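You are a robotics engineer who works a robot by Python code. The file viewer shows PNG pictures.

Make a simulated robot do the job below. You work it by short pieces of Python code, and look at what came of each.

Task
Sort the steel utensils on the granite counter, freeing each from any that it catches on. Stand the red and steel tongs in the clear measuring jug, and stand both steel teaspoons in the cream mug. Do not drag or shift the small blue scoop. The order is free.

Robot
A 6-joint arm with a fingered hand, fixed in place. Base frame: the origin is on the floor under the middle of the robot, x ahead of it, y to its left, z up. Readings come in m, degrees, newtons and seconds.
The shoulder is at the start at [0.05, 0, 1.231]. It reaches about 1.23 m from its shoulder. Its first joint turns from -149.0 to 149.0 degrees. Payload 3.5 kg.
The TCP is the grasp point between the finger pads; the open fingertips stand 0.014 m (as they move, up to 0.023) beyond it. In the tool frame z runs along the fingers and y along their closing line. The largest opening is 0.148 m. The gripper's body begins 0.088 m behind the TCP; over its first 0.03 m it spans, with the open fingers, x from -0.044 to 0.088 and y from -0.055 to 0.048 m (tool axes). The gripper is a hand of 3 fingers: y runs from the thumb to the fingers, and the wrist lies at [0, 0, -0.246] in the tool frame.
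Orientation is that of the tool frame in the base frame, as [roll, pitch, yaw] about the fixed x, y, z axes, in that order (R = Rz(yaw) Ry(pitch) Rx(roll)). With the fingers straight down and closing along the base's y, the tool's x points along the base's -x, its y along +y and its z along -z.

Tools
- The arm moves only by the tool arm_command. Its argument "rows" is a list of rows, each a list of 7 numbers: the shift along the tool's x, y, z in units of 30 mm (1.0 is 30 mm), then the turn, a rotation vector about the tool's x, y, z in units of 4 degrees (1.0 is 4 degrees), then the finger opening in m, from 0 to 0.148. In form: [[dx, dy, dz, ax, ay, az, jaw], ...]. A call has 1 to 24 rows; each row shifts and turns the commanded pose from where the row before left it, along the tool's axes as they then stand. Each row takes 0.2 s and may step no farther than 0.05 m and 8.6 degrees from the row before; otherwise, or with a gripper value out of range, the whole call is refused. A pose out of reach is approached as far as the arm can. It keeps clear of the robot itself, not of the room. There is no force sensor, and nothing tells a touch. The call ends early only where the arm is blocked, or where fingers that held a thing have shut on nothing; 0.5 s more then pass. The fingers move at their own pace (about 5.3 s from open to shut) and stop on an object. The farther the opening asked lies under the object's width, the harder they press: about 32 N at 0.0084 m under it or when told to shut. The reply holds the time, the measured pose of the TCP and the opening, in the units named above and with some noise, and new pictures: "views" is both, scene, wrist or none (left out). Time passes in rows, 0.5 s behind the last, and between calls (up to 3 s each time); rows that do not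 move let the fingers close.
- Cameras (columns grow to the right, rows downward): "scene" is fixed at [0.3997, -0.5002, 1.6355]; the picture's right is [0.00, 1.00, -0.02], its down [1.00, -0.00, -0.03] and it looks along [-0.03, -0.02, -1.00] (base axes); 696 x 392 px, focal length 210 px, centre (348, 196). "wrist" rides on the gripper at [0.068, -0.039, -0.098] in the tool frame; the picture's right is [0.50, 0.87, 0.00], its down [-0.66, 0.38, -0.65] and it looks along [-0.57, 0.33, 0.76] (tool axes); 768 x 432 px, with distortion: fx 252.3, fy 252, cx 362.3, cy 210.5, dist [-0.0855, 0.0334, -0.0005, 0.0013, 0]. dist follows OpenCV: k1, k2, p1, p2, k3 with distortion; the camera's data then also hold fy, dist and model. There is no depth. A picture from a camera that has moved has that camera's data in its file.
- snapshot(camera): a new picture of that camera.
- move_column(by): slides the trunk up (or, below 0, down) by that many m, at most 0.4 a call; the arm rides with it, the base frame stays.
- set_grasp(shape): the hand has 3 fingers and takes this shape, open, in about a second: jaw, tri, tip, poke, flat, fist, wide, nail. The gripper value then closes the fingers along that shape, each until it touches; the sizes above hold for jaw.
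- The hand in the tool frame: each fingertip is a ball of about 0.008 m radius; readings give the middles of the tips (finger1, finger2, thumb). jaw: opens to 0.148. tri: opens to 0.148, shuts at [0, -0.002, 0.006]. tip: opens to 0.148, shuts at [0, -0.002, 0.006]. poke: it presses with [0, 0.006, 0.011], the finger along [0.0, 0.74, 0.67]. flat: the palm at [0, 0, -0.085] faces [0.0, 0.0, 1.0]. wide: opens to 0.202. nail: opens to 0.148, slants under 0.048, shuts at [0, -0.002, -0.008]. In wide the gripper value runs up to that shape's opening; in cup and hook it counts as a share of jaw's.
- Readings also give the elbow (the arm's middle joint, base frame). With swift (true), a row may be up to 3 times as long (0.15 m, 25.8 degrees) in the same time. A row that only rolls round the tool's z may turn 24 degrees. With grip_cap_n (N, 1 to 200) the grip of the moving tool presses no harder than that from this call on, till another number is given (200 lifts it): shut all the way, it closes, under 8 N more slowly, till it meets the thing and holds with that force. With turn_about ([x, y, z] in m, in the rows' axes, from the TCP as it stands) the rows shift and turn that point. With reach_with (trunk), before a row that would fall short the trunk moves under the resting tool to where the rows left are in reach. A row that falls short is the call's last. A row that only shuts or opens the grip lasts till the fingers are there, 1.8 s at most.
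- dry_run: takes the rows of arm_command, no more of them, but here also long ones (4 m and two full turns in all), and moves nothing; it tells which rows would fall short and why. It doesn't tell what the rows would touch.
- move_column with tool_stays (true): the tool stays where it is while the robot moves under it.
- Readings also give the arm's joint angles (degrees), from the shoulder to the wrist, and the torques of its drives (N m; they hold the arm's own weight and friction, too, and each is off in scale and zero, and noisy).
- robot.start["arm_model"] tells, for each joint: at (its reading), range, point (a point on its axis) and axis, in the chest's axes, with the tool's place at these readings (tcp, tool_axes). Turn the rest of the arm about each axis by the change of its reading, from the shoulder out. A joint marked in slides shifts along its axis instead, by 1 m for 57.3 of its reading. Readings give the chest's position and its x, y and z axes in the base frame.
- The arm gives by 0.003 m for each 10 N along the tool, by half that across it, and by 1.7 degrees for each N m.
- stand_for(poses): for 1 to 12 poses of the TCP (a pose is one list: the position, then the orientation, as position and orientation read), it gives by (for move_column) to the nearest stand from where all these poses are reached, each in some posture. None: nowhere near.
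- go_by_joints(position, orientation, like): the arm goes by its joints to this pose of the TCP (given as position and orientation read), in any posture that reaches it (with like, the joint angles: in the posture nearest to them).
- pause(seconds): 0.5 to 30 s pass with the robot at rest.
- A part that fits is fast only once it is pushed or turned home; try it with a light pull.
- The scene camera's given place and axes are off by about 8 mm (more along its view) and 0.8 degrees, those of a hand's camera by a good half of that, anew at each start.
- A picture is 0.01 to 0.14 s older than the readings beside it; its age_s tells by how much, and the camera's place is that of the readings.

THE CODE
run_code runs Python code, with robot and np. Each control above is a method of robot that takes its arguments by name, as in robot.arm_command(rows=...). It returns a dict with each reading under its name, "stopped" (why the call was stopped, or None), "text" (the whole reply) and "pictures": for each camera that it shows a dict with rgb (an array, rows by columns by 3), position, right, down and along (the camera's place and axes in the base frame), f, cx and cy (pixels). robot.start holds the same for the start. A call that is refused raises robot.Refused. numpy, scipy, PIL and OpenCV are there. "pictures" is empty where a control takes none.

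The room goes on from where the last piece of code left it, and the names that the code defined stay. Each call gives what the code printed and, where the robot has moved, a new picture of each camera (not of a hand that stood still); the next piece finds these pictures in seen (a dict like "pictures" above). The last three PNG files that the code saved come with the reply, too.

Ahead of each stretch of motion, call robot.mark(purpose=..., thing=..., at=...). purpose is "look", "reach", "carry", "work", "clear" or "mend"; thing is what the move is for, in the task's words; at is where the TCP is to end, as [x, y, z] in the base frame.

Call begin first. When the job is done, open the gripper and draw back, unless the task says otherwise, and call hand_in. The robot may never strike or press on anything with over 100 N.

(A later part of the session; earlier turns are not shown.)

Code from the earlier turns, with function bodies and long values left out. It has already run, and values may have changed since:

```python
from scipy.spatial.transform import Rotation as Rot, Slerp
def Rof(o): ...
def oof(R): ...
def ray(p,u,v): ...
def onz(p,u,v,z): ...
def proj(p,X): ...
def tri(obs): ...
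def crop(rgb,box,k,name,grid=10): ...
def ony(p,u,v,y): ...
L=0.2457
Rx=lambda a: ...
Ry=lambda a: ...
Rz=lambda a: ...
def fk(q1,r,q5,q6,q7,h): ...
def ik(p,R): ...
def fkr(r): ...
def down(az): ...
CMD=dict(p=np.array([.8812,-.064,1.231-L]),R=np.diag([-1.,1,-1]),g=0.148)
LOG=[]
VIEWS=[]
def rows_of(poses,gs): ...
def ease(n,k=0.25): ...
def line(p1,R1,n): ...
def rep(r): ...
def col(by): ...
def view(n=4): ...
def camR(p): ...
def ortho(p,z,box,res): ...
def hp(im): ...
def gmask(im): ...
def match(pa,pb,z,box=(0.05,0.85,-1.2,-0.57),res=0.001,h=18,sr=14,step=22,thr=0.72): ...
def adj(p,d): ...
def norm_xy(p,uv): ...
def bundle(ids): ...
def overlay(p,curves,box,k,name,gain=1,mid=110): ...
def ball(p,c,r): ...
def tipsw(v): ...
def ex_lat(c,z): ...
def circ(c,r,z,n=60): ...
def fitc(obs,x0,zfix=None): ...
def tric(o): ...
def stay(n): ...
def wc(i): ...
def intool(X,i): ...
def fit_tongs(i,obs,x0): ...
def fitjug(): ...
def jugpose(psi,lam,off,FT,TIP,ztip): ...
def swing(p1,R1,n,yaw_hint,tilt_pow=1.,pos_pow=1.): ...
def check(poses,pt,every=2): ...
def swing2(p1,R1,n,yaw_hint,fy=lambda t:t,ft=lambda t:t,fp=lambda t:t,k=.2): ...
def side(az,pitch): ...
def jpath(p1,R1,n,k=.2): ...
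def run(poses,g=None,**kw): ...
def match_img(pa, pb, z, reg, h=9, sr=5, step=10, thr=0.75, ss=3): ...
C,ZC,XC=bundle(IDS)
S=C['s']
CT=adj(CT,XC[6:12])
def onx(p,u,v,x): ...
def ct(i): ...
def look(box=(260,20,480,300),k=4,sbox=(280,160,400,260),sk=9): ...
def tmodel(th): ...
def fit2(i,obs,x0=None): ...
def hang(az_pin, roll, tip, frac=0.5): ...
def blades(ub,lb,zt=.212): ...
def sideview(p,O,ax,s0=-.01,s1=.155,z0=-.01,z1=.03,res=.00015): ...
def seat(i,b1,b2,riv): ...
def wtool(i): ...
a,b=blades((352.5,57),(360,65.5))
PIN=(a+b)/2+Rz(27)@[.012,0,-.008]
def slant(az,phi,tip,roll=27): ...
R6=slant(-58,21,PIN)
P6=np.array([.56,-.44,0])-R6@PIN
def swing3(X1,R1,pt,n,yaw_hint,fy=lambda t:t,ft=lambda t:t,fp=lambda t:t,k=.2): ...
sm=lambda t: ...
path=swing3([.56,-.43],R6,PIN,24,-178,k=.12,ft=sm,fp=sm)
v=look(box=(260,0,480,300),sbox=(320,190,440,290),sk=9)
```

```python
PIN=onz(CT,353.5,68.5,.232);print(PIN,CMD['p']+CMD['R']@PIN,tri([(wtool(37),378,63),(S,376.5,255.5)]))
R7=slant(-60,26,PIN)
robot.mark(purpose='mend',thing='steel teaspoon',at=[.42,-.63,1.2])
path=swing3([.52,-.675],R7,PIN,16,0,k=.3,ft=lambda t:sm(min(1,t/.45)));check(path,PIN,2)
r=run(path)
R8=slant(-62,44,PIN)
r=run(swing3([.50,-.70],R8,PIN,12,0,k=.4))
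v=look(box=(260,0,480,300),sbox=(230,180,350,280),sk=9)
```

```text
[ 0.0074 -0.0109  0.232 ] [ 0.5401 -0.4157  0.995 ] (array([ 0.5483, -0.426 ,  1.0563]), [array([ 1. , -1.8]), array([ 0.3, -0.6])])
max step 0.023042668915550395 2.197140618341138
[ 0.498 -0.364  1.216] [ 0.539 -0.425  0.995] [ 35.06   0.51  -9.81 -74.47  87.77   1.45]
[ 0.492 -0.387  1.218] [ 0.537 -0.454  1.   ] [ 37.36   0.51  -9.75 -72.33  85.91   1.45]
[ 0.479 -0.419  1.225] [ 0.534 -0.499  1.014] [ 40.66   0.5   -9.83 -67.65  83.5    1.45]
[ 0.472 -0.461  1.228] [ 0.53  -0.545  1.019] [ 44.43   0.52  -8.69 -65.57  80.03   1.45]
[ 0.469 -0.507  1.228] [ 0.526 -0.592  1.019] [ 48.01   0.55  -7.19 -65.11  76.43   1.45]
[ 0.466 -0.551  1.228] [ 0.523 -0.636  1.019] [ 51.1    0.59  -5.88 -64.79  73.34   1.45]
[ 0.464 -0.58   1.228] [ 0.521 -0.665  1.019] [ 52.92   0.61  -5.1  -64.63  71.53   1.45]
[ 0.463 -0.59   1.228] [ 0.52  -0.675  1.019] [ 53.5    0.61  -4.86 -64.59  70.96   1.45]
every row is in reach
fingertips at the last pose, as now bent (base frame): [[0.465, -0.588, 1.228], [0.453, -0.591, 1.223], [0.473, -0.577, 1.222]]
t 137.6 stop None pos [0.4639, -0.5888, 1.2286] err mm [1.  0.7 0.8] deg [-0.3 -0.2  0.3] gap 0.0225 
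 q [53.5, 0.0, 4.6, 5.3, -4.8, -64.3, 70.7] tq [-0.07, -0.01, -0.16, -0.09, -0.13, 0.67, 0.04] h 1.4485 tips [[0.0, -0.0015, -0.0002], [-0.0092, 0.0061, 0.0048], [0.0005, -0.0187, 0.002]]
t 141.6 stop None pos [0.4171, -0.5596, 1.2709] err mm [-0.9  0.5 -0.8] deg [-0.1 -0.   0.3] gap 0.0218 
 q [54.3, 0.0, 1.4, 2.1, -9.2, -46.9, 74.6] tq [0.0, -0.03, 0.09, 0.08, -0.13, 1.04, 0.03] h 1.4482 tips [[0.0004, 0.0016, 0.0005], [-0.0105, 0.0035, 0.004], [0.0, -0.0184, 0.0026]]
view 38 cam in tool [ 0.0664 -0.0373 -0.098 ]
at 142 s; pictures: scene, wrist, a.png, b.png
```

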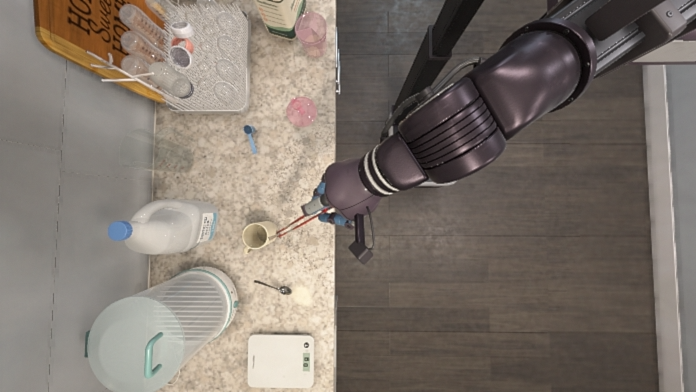

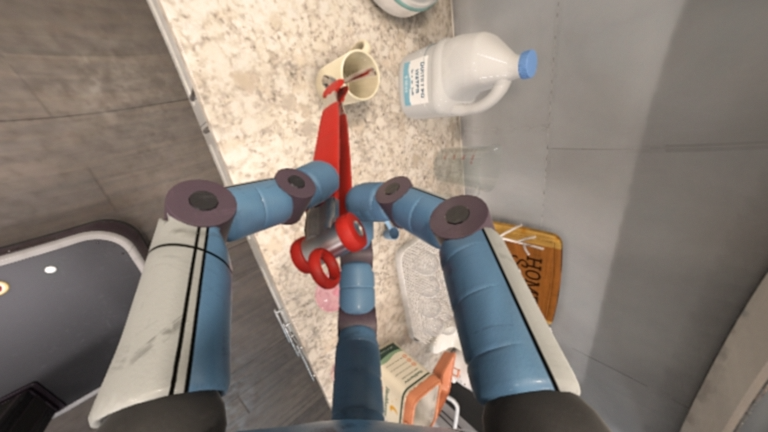

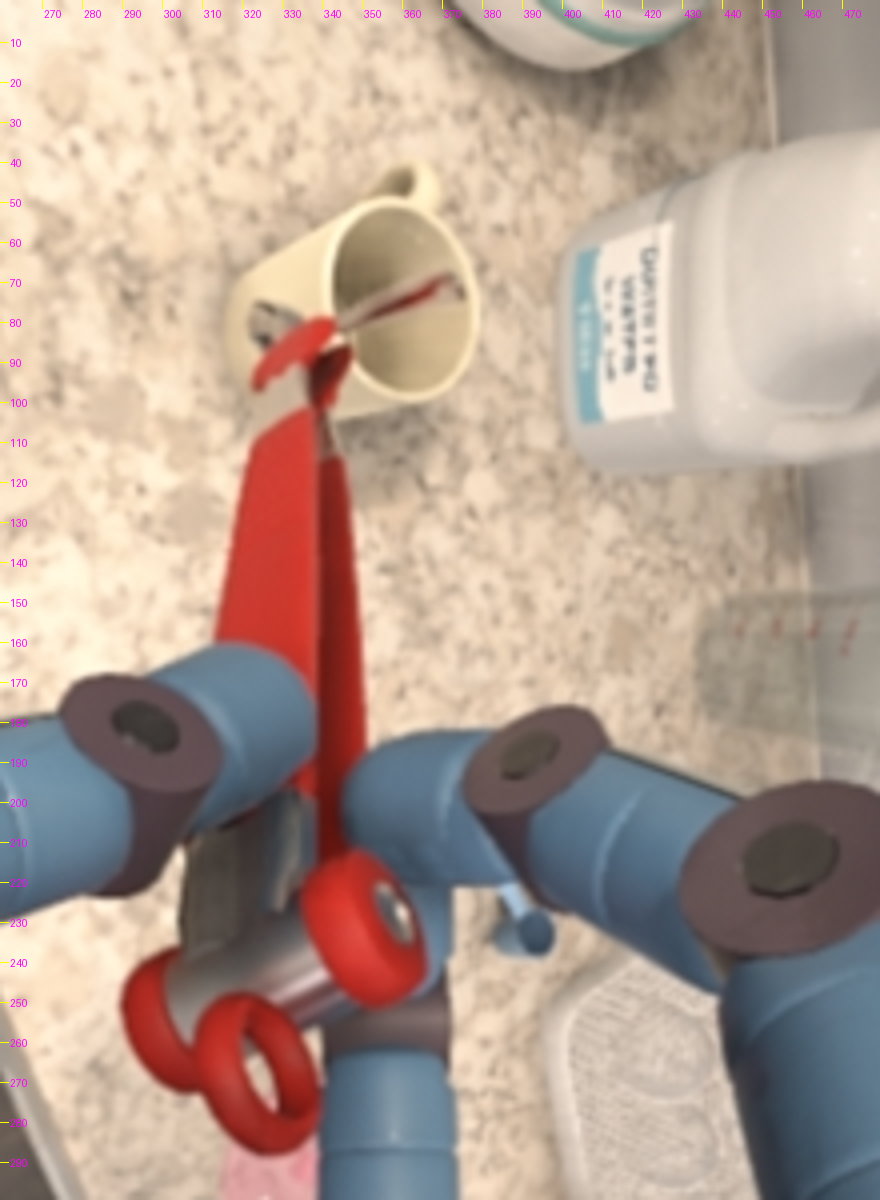

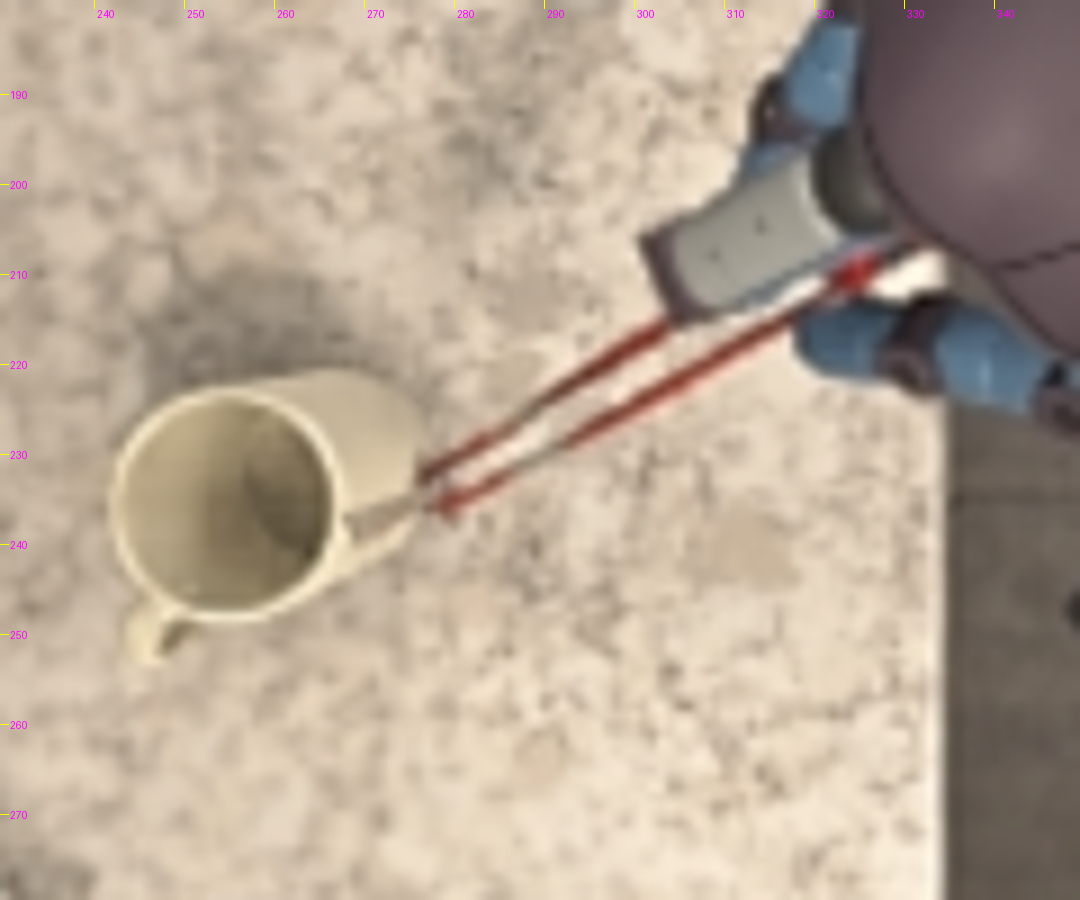

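```python
c=wtool(38);r=VIEWS[38]['r'];Rt=Rof(r['orientation']);pt=np.array(r['position'])
PIN=onz(CT,341,83.5,.230);Xp=pt+Rt@PIN;print('pinch',PIN,Xp,tri([(c,341,83.5),(S,278,234)]))
H,e=tri([(c,374,71),(S,267.3,238)]);print('handle end',H,e)
for z in(1.0,1.01,1.02,1.03):print(z,onz(c,324,82,z),np.linalg.norm(onz(c,324,82,z)-Xp),proj(S,onz(c,324,82,z)))
for z in(1.13,1.14,1.15,1.16):print(z,onz(c,374,71,z),onz(S,267.3,238,z))
MUG=fitc([(S,241.3,235.5),(S,268,235.5),(S,254.7,222),(S,254.7,248.7),(C[1],325.5,306),(C[1],393.5,303),(C[2],486.5,292),(C[2],500,304),(C[8],367,36.5),(C[8],337.5,68),(C[8],399.5,70),(C[8],369,102.5),(c,357,48.7),(c,362,100.5),(c,340,70),(c,379.5,77)],[.5,-.8,.04,1.01])
JUG=fitjug()
crop(v['rgb'],(305,35,395,115),12,'a.png',10)
```

```text
pinch [-0.014  -0.0161  0.23  ] [ 0.4873 -0.6868  1.0914] (array([ 0.4879, -0.6885,  1.089 ]), [array([-0. , -0.3]), array([ 0. , -0.1])])
handle end [ 0.4891 -0.694   1.1456] [array([-0. , -0.4]), array([ 0. , -0.2])]
1.0 [ 0.5028 -0.7186  1.    ] 0.09795694258482537 [[278.2655 234.6024]]
1.01 [ 0.5016 -0.7126  1.01  ] 0.08654385372061464 [[279.0899 234.6942]]
1.02 [ 0.5004 -0.7067  1.02  ] 0.07521821584049442 [[279.941 234.789]]
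1.03 [ 0.4992 -0.7008  1.03  ] 0.06402645338298035 [[280.8201 234.8869]]
1.13 [ 0.4909 -0.7076  1.13  ] [ 0.4921 -0.7002  1.13  ]
1.14 [ 0.4895 -0.6988  1.14  ] [ 0.4904 -0.6963  1.14  ]
1.15 [ 0.4882 -0.6901  1.15  ] [ 0.4888 -0.6923  1.15  ]
1.16 [ 0.4868 -0.6813  1.16  ] [ 0.4872 -0.6883  1.16  ]
[ 0.5053 -0.7889  0.04    1.0044] [ 0.8  0.7  0.7 -0.2 -1.5  0.4 -1.   0.8 -0.8 -1.6  1.3  0.1 -1.   0.8
  1.2 -0.4]
[ 0.2542 -1.1018  0.0463  0.0605  1.056 ] [-0.7 -1.   1.7  3.6  2.1 -3.6 -1.9 -0.3 -1.9 -1.9 -1.4 -0.3  1.1 -0.7
  0.8  2.   2.3]
at 142 s; pictures: a.png
```

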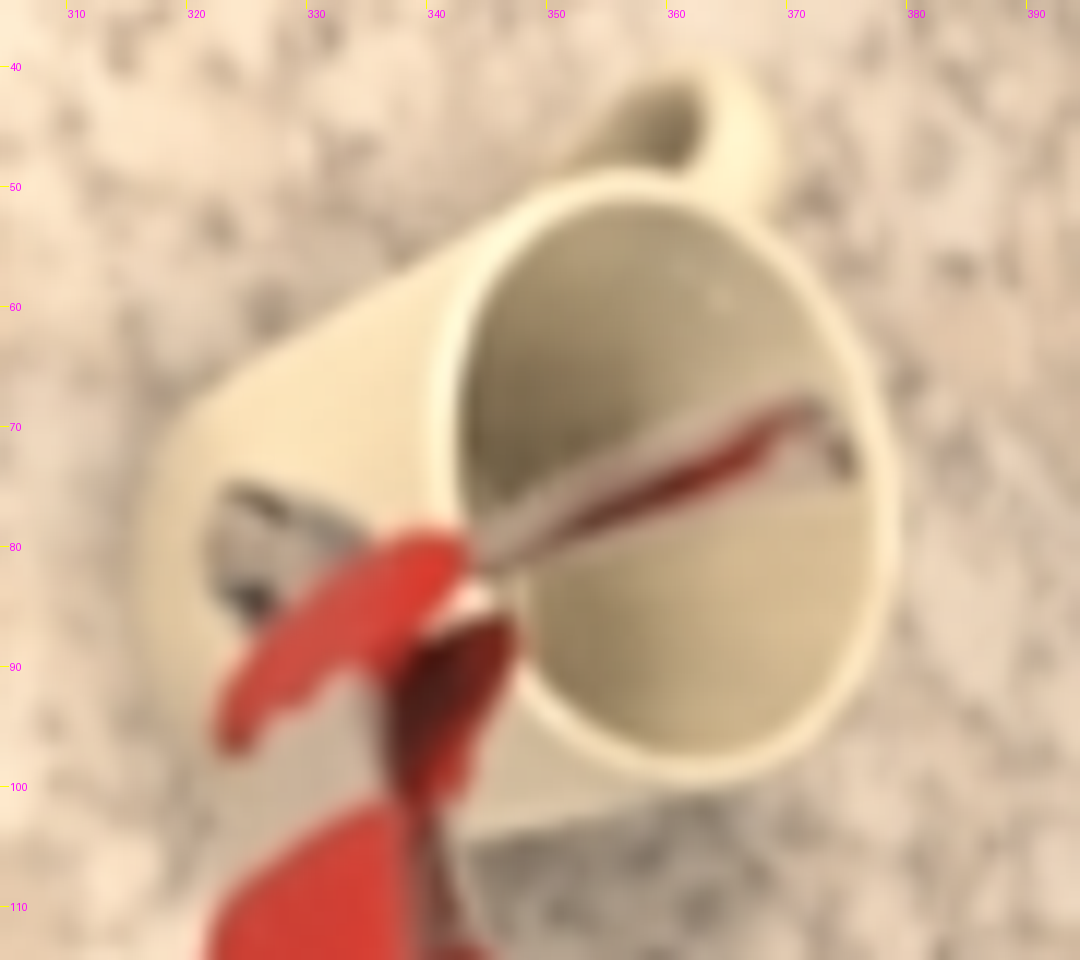

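```python
def tilt(R,az,dphi):return Rz(az)@Ry(-dphi)@Rz(-az)@R
uM=Rz(-62)[:2,0]
path=swing3(MUG[:2]-.016*uM,tilt(CMD['R'],-62,4),PIN,10,0,k=.35,ft=lambda t:sm(min(1,t/.35)));check(path,PIN,1)
r=run(path)
v=look(box=(280,10,430,160),k=7,sbox=(215,190,315,280),sk=10)
```

```text
max step 0.013381504612252227 1.7343667967721372
[ 0.418 -0.562  1.272] [ 0.488 -0.689  1.092] [ 54.24   0.5   -9.5  -46.97  75.15   1.45]
[ 0.418 -0.566  1.274] [ 0.488 -0.695  1.095] [ 54.5    0.5   -9.42 -46.37  74.92   1.45]
[ 0.417 -0.571  1.279] [ 0.49  -0.704  1.105] [ 54.87   0.5   -9.57 -44.61  74.81   1.45]
[ 0.416 -0.58   1.284] [ 0.491 -0.718  1.115] [ 55.45   0.51  -9.44 -42.9   74.36   1.45]
[ 0.417 -0.593  1.284] [ 0.493 -0.731  1.115] [ 56.15   0.52  -8.7  -42.79  73.36   1.45]
[ 0.419 -0.606  1.284] [ 0.494 -0.744  1.115] [ 56.81   0.53  -7.99 -42.69  72.39   1.45]
[ 0.421 -0.62   1.284] [ 0.496 -0.758  1.115] [ 57.44   0.54  -7.31 -42.61  71.47   1.45]
[ 0.422 -0.629  1.284] [ 0.497 -0.767  1.115] [ 57.88   0.55  -6.84 -42.56  70.83   1.45]
[ 0.422 -0.635  1.284] [ 0.498 -0.773  1.115] [ 58.13   0.55  -6.57 -42.53  70.46   1.45]
[ 0.423 -0.637  1.284] [ 0.498 -0.775  1.115] [ 58.21   0.56  -6.48 -42.52  70.33   1.45]
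every row is in reach
fingertips at the last pose, as now bent (base frame): [[0.42, -0.638, 1.285], [0.413, -0.639, 1.277], [0.435, -0.626, 1.276]]
t 144.2 stop None pos [0.4221, -0.6367, 1.2836] err mm [-0.4  0.  -0.4] deg [-0.  -0.  -0.1] gap 0.0218 
 q [58.2, 0.0, 3.0, 3.6, -6.7, -42.5, 70.6] tq [0.18, -0.03, 0.2, -0.28, -0.13, 1.16, 0.04] h 1.4482 tips [[0.0004, 0.0016, 0.0005], [-0.0101, 0.0044, 0.0041], [0.0, -0.0184, 0.0026]]
view 39 cam in tool [ 0.0686 -0.0369 -0.0966]
at 145 s; pictures: scene, wrist, a.png, b.png
```

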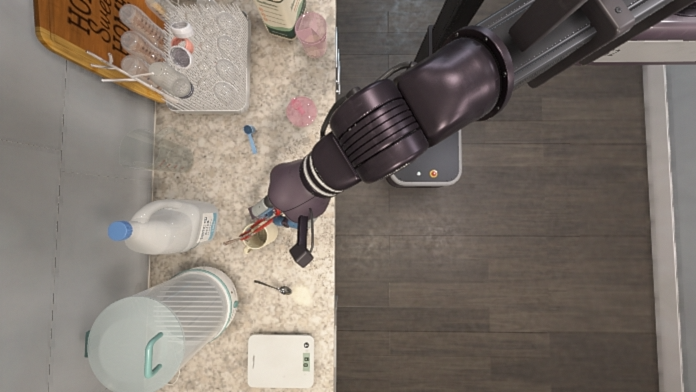

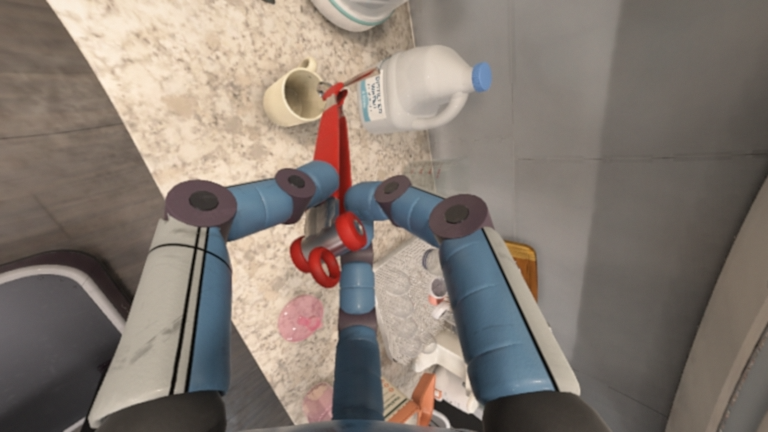

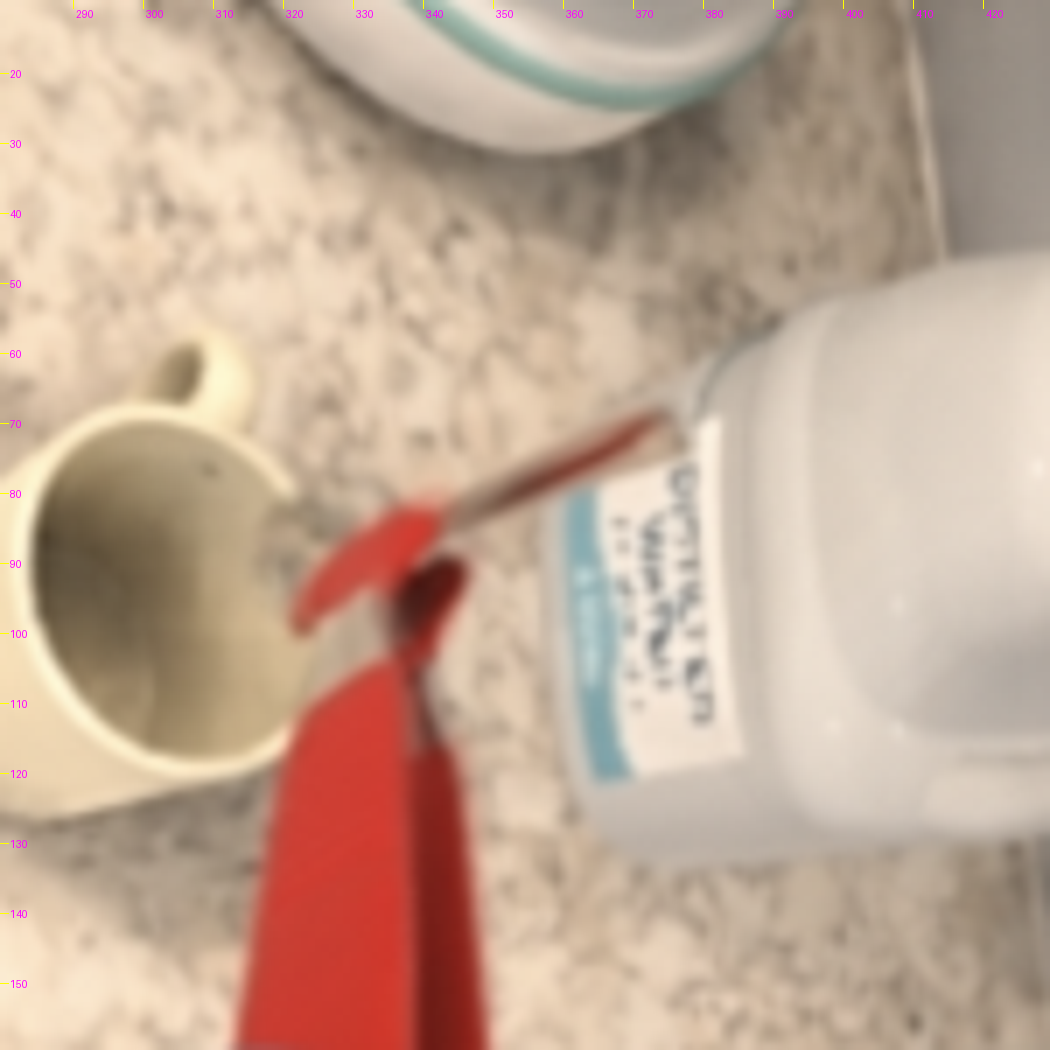

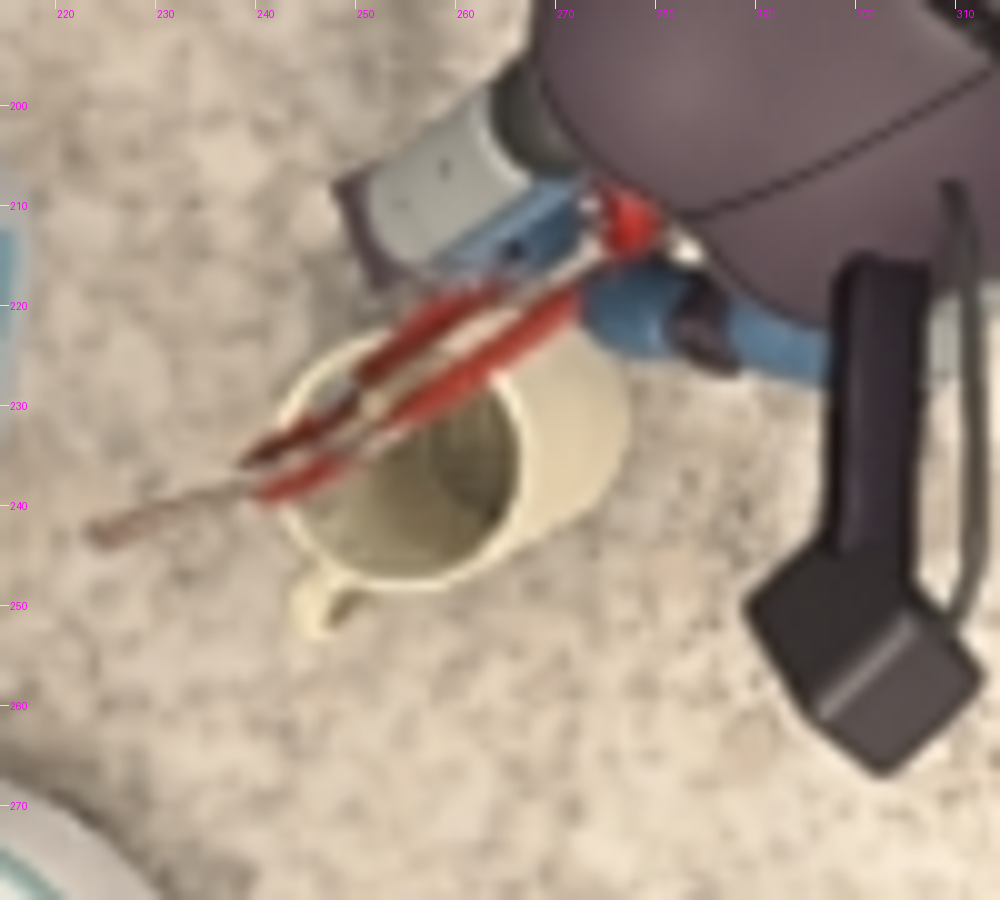

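```python
PIN=onz(CT,340.5,86,.230);print(CMD['p']+CMD['R']@PIN,onz(wtool(39),319,88,1.032))
r=run(swing3(MUG[:2]-.018*uM,tilt(CMD['R'],-62,-19),PIN,12,0,k=.35))
v=look(box=(280,10,430,160),k=7,sbox=(215,190,315,280),sk=10)
print(CMD['p']+CMD['R']@PIN)
```

```text
[ 0.4953 -0.7743  1.1131] [ 0.5072 -0.7965  1.032 ]
t 147.9 stop None pos [0.4533, -0.691, 1.2346] err mm [-0.8  0.9  0.9] deg [-0.1  0.2  0.1] gap 0.0217 
 q [58.7, 0.0, 6.6, 7.3, -3.8, -61.3, 67.7] tq [0.1, 0.01, -0.1, -0.1, -0.04, 0.79, 0.02] h 1.4492 tips [[-0.0015, 0.0007, -0.0013], [-0.01, 0.0035, 0.004], [-0.0002, -0.0195, 0.004]]
view 40 cam in tool [ 0.0684 -0.0379 -0.0979]
[ 0.4968 -0.773   1.0215]
at 148 s; pictures: scene, wrist, a.png, b.png
```

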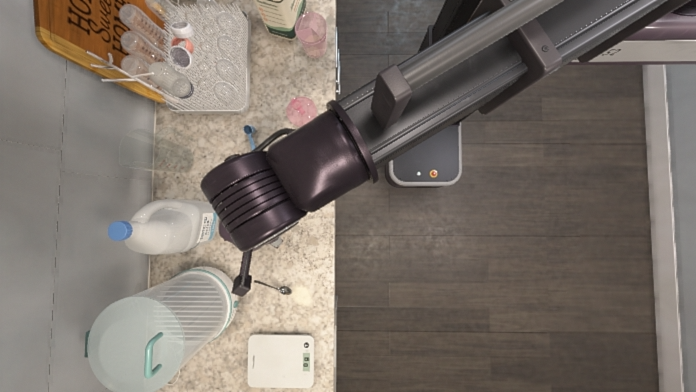

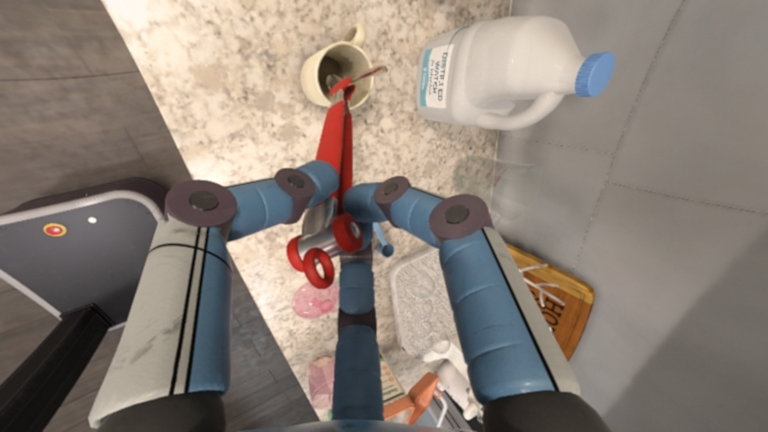

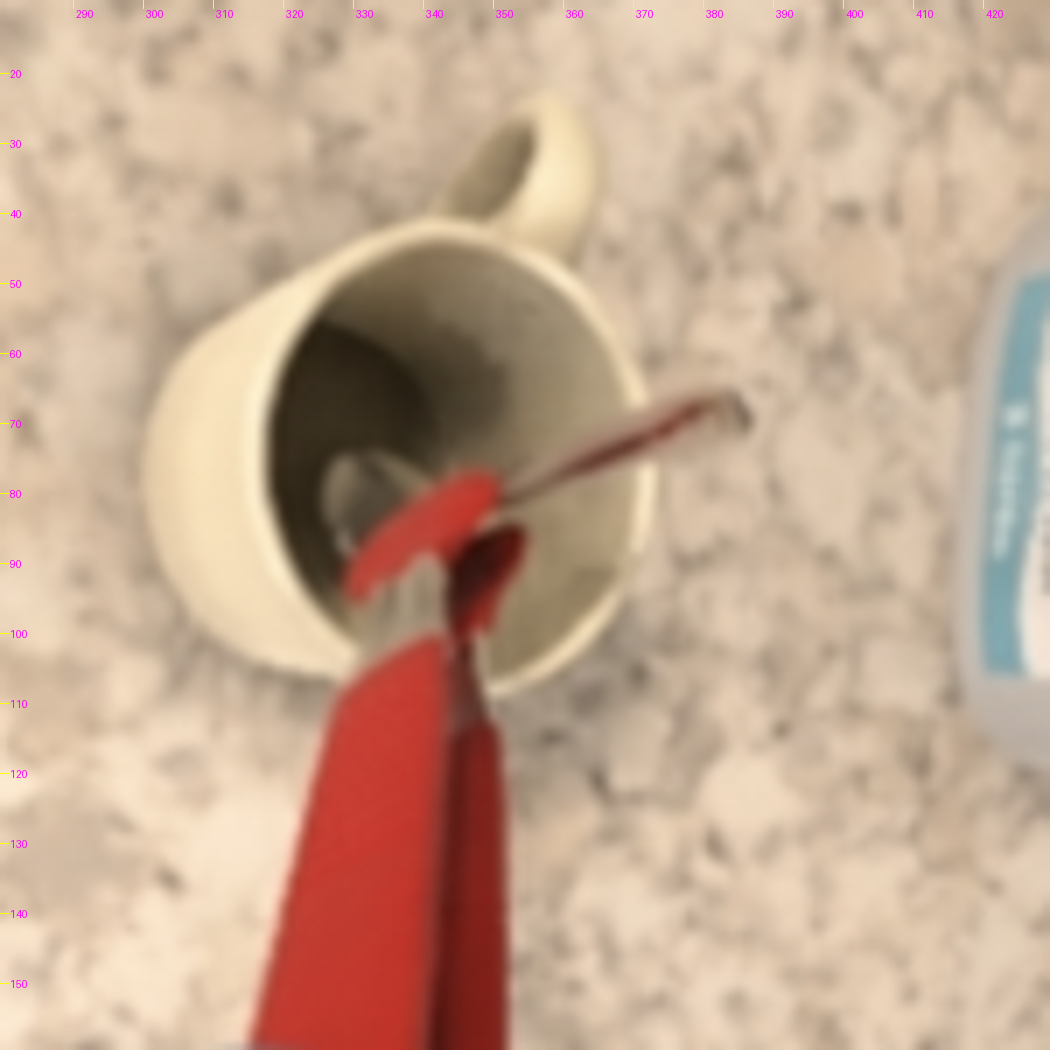

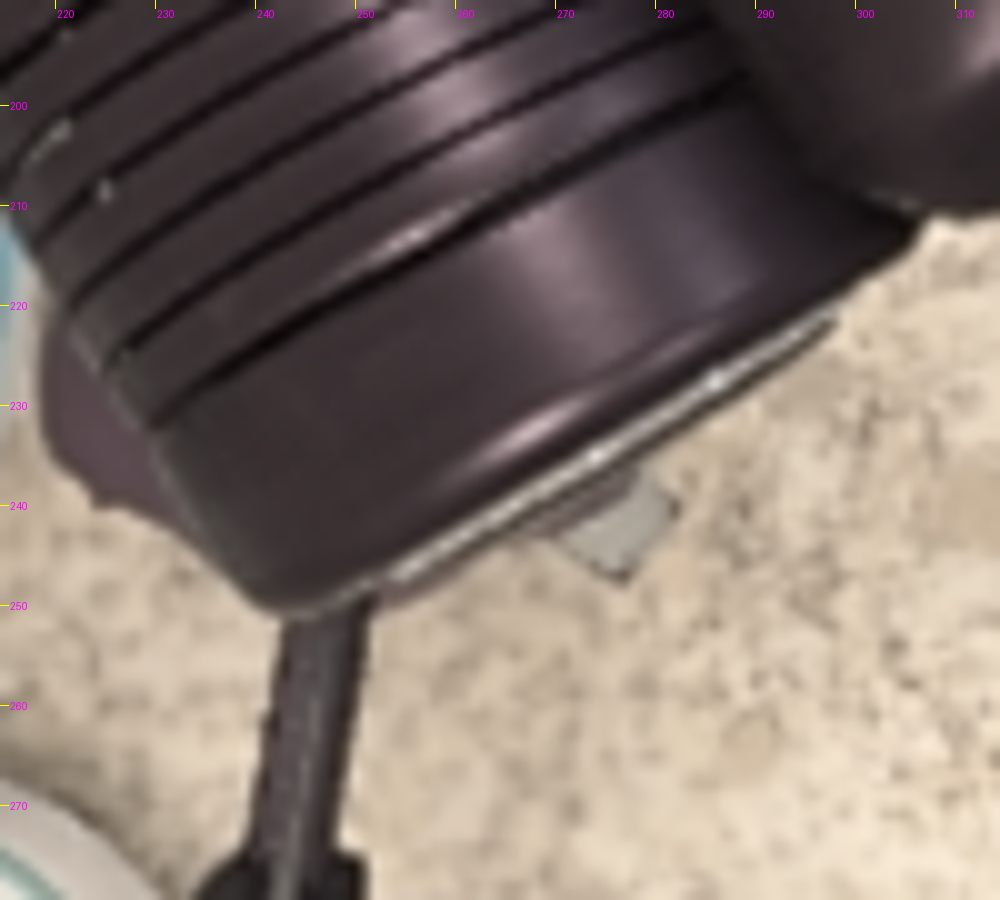

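```python
r=run(stay(5),grip_cap_n=17)
v=look(box=(260,10,440,300),k=4,sbox=None)
```

```text
t 149.3 stop None pos [0.4534, -0.691, 1.2347] err mm [-0.7  0.9  1. ] deg [-0.3  0.1 -0.1] gap 0.021 
 q [58.7, 0.0, 6.6, 7.3, -3.8, -61.2, 67.7] tq [0.03, -0.01, 0.3, 0.02, -0.04, 0.67, 0.03] h 1.4492 tips [[0.0003, -0.0004, -0.001], [-0.0113, 0.0051, 0.005], [0.0, -0.0211, 0.005]]
view 41 cam in tool [ 0.0684 -0.038  -0.098 ]
at 149 s; pictures: scene, wrist, a.png
```

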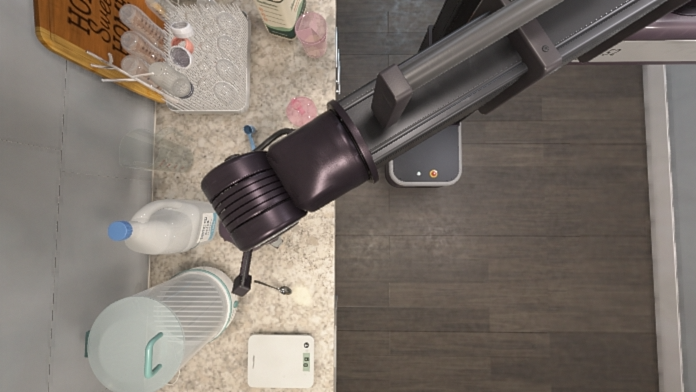

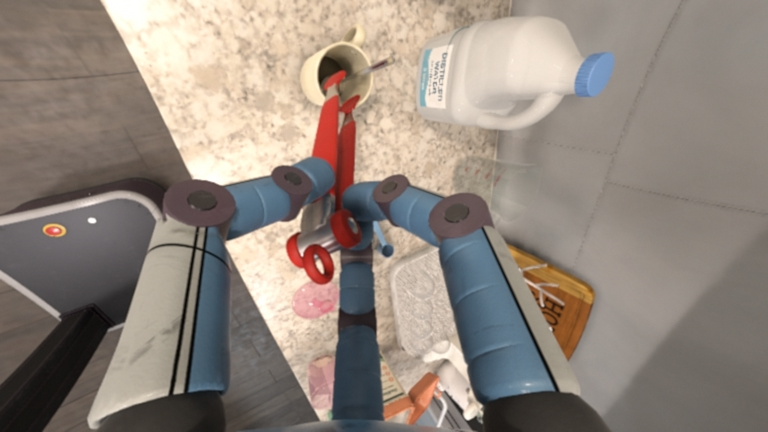

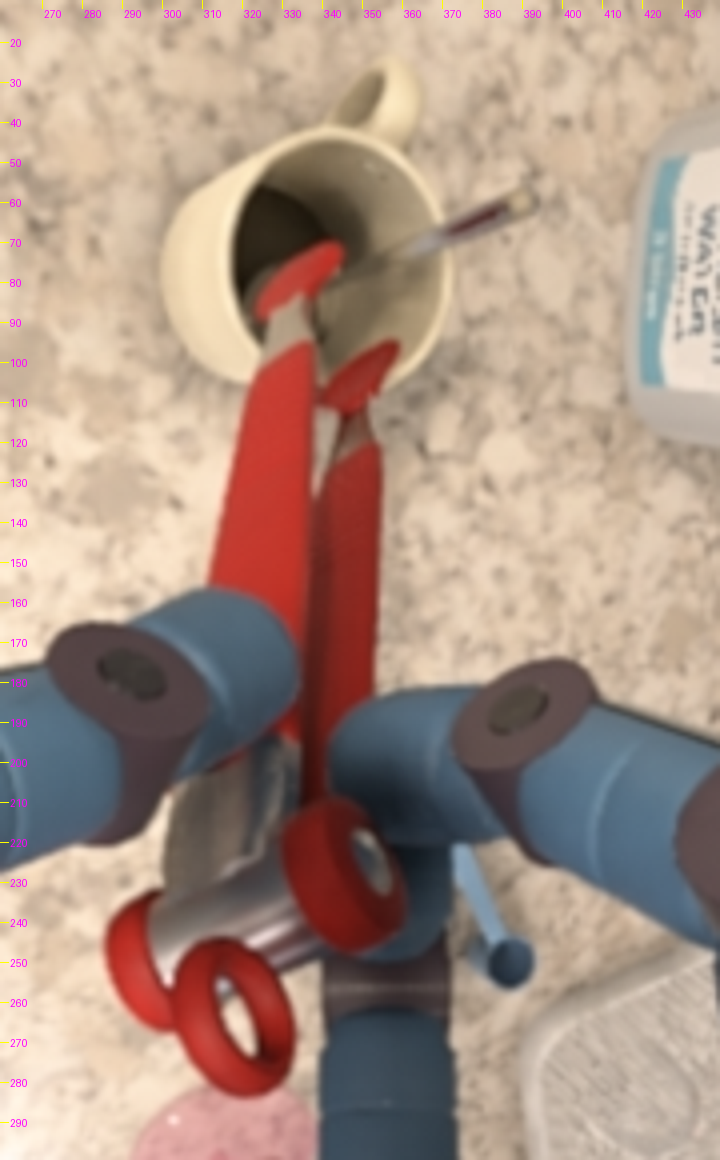

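```python
o,d=ray(S,255,70);n_=Rz(-73.7)[:,1];X=o+d*((np.array([.05,0,0])-o)@n_)/(d@n_);print('rod top over axis',X[2]-1.3013,'at r',np.hypot(X[0]-.05,X[1]))
for uv in[(768,272),(705,395),(690,420),(730,390),(768,330),(768,400)]:print(uv,onz(wtool(38),*uv,1.46))
a,b=blades((339,85),(346,93));TIPC=(a+b)/2;TIPC[2]=.238
uJ=Rz(-85)[:2,0]
R9=slant(-85,45,TIPC)
robot.mark(purpose='carry',thing='red and steel tongs',at=[.248,-1.03,1.145])
r=run(stay(4),grip_cap_n=32)
path=swing3(JUG[:2]-.10*uJ,R9,TIPC,22,-23,k=.3,ft=lambda t:t**.75,fp=lambda t:max(0,(t-.1)/.9)**1.2);check(path,TIPC,2)
r=run(path)
v=look(box=(260,10,440,300),k=4,sbox=(100,100,280,200),sk=6)
```

```text
rod top over axis 0.07055240344704261 at r 0.6506205219550888
(768, 272) [ 0.0723 -1.19    1.46  ]
(705, 395) [-0.206  -1.1422  1.46  ]
(690, 420) [-0.3103 -1.1548  1.46  ]
(730, 390) [-0.0819 -1.057   1.46  ]
(768, 330) [ 0.0526 -1.0609  1.46  ]
(768, 400) [ 0.0242 -0.9592  1.46  ]
tips [-0.0126 -0.0196  0.24  ] [-0.0169 -0.0073  0.24  ] mid [-0.0148 -0.0135  0.24  ] sep 0.013078535075289284 roll 19.311286827616318
t 150.3 stop stopped in row 4: the held thing left the tool; the commanded pose is now the measured one pos [0.4534, -0.6912, 1.2349] err mm [-0.7  0.7  1.2] deg [-0.3  0.1 -0.1] gap 0.0 
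 q [58.7, 0.0, 6.6, 7.3, -3.8, -61.2, 67.7] tq [0.41, -0.05, 0.25, 0.2, -0.03, 0.42, 0.0] h 1.4492 tips [[-0.0219, -0.0169, -0.0174], [0.0169, -0.0022, -0.0083], [0.001, -0.0005, -0.0012]]
Traceback (most recent call last):
  File "code67", line 8, in <module>
    r=run(stay(4),grip_cap_n=32)
  File "code25", line 8, in run
    CMD.update(p=np.array(r['position']),R=Rof(r['orientation']));raise RuntimeError(r['stopped'])
                                                                  ^^^^^^^^^^^^^^^^^^^^^^^^^^^^^^^^
RuntimeError: stopped in row 4: the held thing left the tool; the commanded pose is now the measured one
at 150 s; pictures: scene, wrist
```

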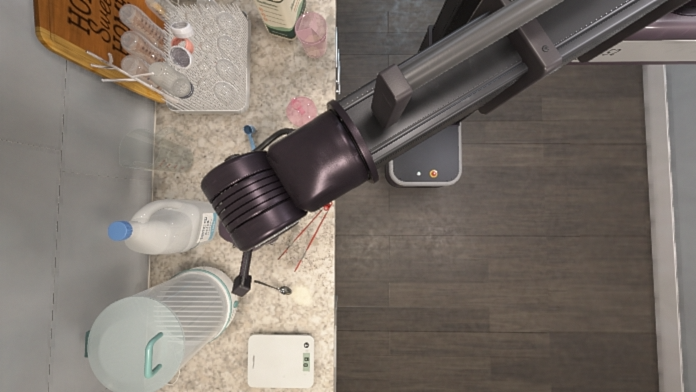

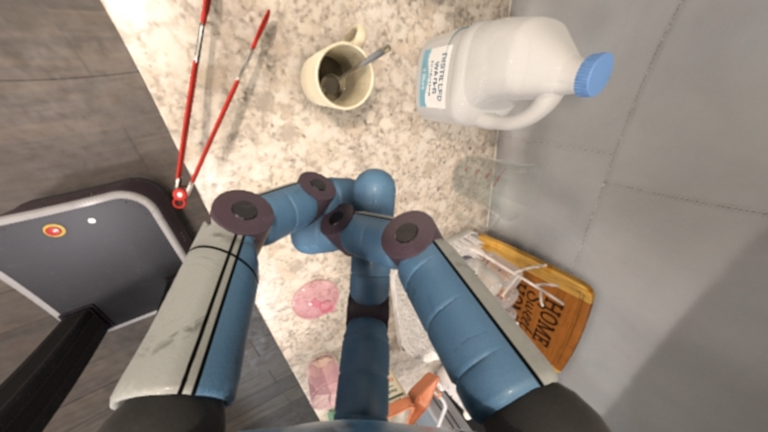

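```python
v=look(box=(140,0,420,230),k=4,sbox=(245,185,350,305),sk=9)
print(LOG[-1]['text'])
```

```text
view 42 cam in tool [ 0.069  -0.0374 -0.0969]
t: 150.3
position: [0.4534, -0.6912, 1.2349]
orientation: [164.3, -24.8, -32.0]
finger_gap: 0.0
shape: jaw
fingertips: [[-0.0219, -0.0169, -0.0174], [0.0169, -0.0022, -0.0083], [0.001, -0.0005, -0.0012]]
joint angles: [58.7, 0.0, 6.6, 7.3, -3.8, -61.2, 67.7]
joint torques: [0.41, -0.05, 0.25, 0.2, -0.03, 0.42, 0.0]
elbow: [0.3526, -0.4974, 1.4468]
joints allow a turn about the tool's z of: [100.0, -240.0]
trunk travel left (down, up): [-0.964, 0.006]
chest position: [-0.0002, 0.0001, 1.4492]
chest axes: [[1.0, 0.0, 0.0], [0.0, 1.0, 0.0001], [0.0, -0.0001, 1.0]]
stopped in row 4: the held thing left the tool; the commanded pose is now the measured one
at 153 s; pictures: a.png, b.png
```

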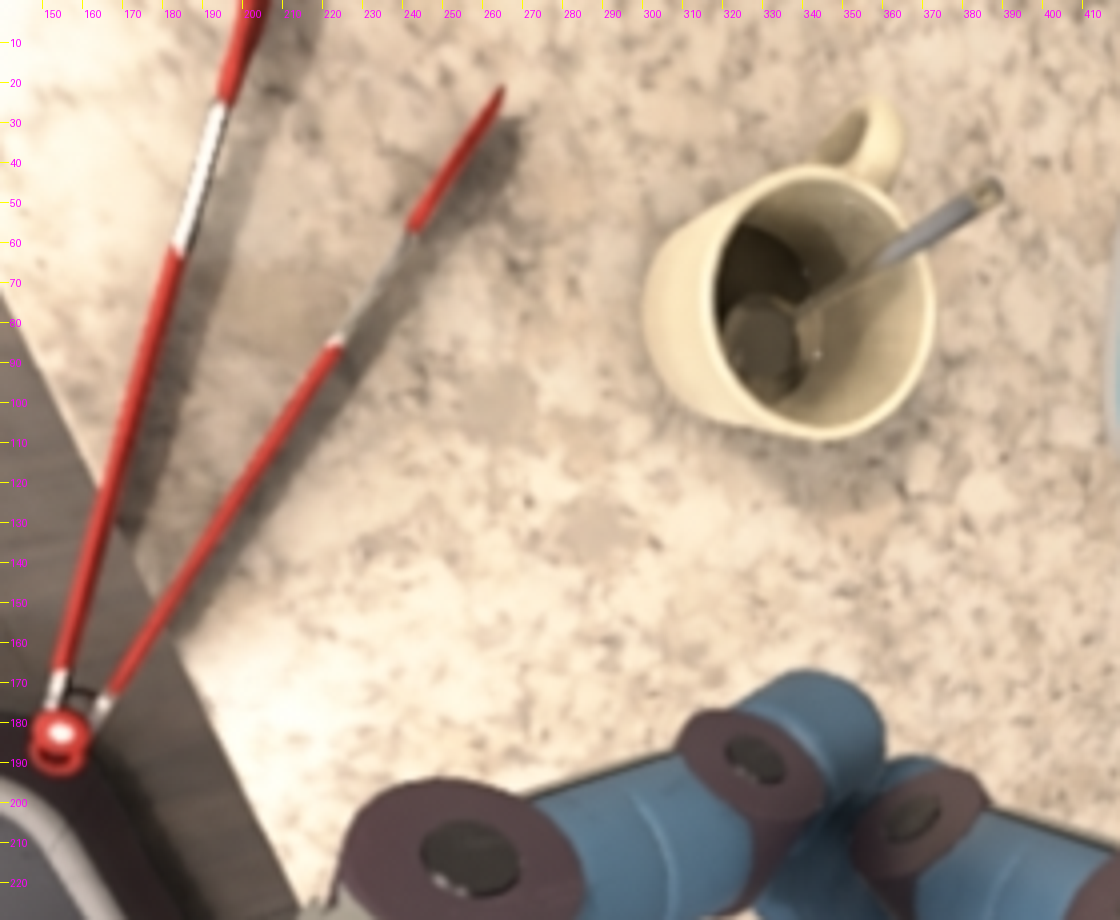

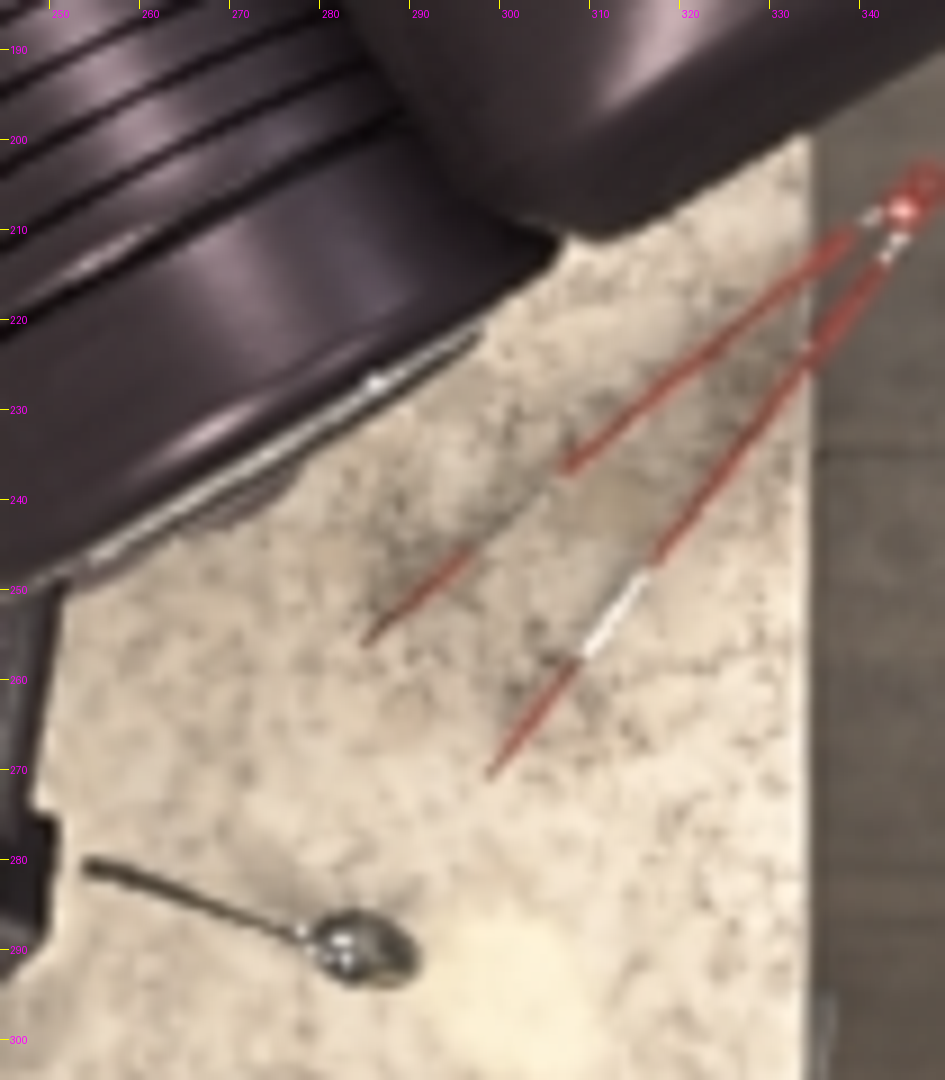

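```python
v=look(box=(140,0,420,230),k=4,sbox=(245,185,360,305),sk=9)
print(np.abs(VIEWS[42]['scene']-VIEWS[43]['scene'])[195:280,275:355].max())
c=wtool(43)
TT={k:tri([(c,*w),(S,*s_)]) for k,w,s_ in [('rivet',(154.5,182.5),(344.8,207.8)),('opadA',(154.5,166.5),(342.7,213.7)),('opadB',(184,61.5),(317,247.5)),('ipadA',(166.5,173.5),(339,210.2)),('ipadB',(223.5,86),(307,237)),('oblade',(195.5,25),(309,257.7)),('itip',(265,21),(284.5,256.5))]}
for k,x in TT.items():print(k,*x)
d=TT['opadB'][0]-TT['opadA'][0];print(np.degrees(np.arctan2(d[1],d[0])),np.linalg.norm(d))
print([np.linalg.norm(onz(C[8],*p1,z)-onz(C[8],*p2,z)) for p1,p2,z in[((148.3,49),(159,42),.93),((177,90),(188.5,82),.945),((200,122),(210.5,115.5),.957),((207,133.5),(216.5,128),.96)]])
```

```text
view 43 cam in tool [ 0.069  -0.0374 -0.0969]
5.75
rivet [ 0.4216 -0.5183  0.9354] [array([-0., -0.]), array([-0., -0.])]
opadA [ 0.4412 -0.5257  0.9295] [array([-0.4, -0.3]), array([-0.1, -0.1])]
opadB [ 0.5536 -0.6109  0.934 ] [array([-0.6, -0.8]), array([-0.1, -0.3])]
ipadA [ 0.4296 -0.5376  0.9383] [array([-0.1, -0. ]), array([-0., -0.])]
ipadB [ 0.5196 -0.6449  0.9334] [array([-0.3, -0.3]), array([-0.1, -0.1])]
oblade [ 0.5888 -0.6379  0.9301] [array([-0.4, -0.7]), array([-0. , -0.2])]
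itip [ 0.5847 -0.719   0.9349] [array([-0.1, -0.2]), array([-0. , -0.1])]
-37.13106733585928 0.14112938736310118
[np.float64(0.017242712692532244), np.float64(0.01903181664127989), np.float64(0.016713037281110205), np.float64(0.014865871762276557)]
at 155 s; pictures: a.png, b.png
```

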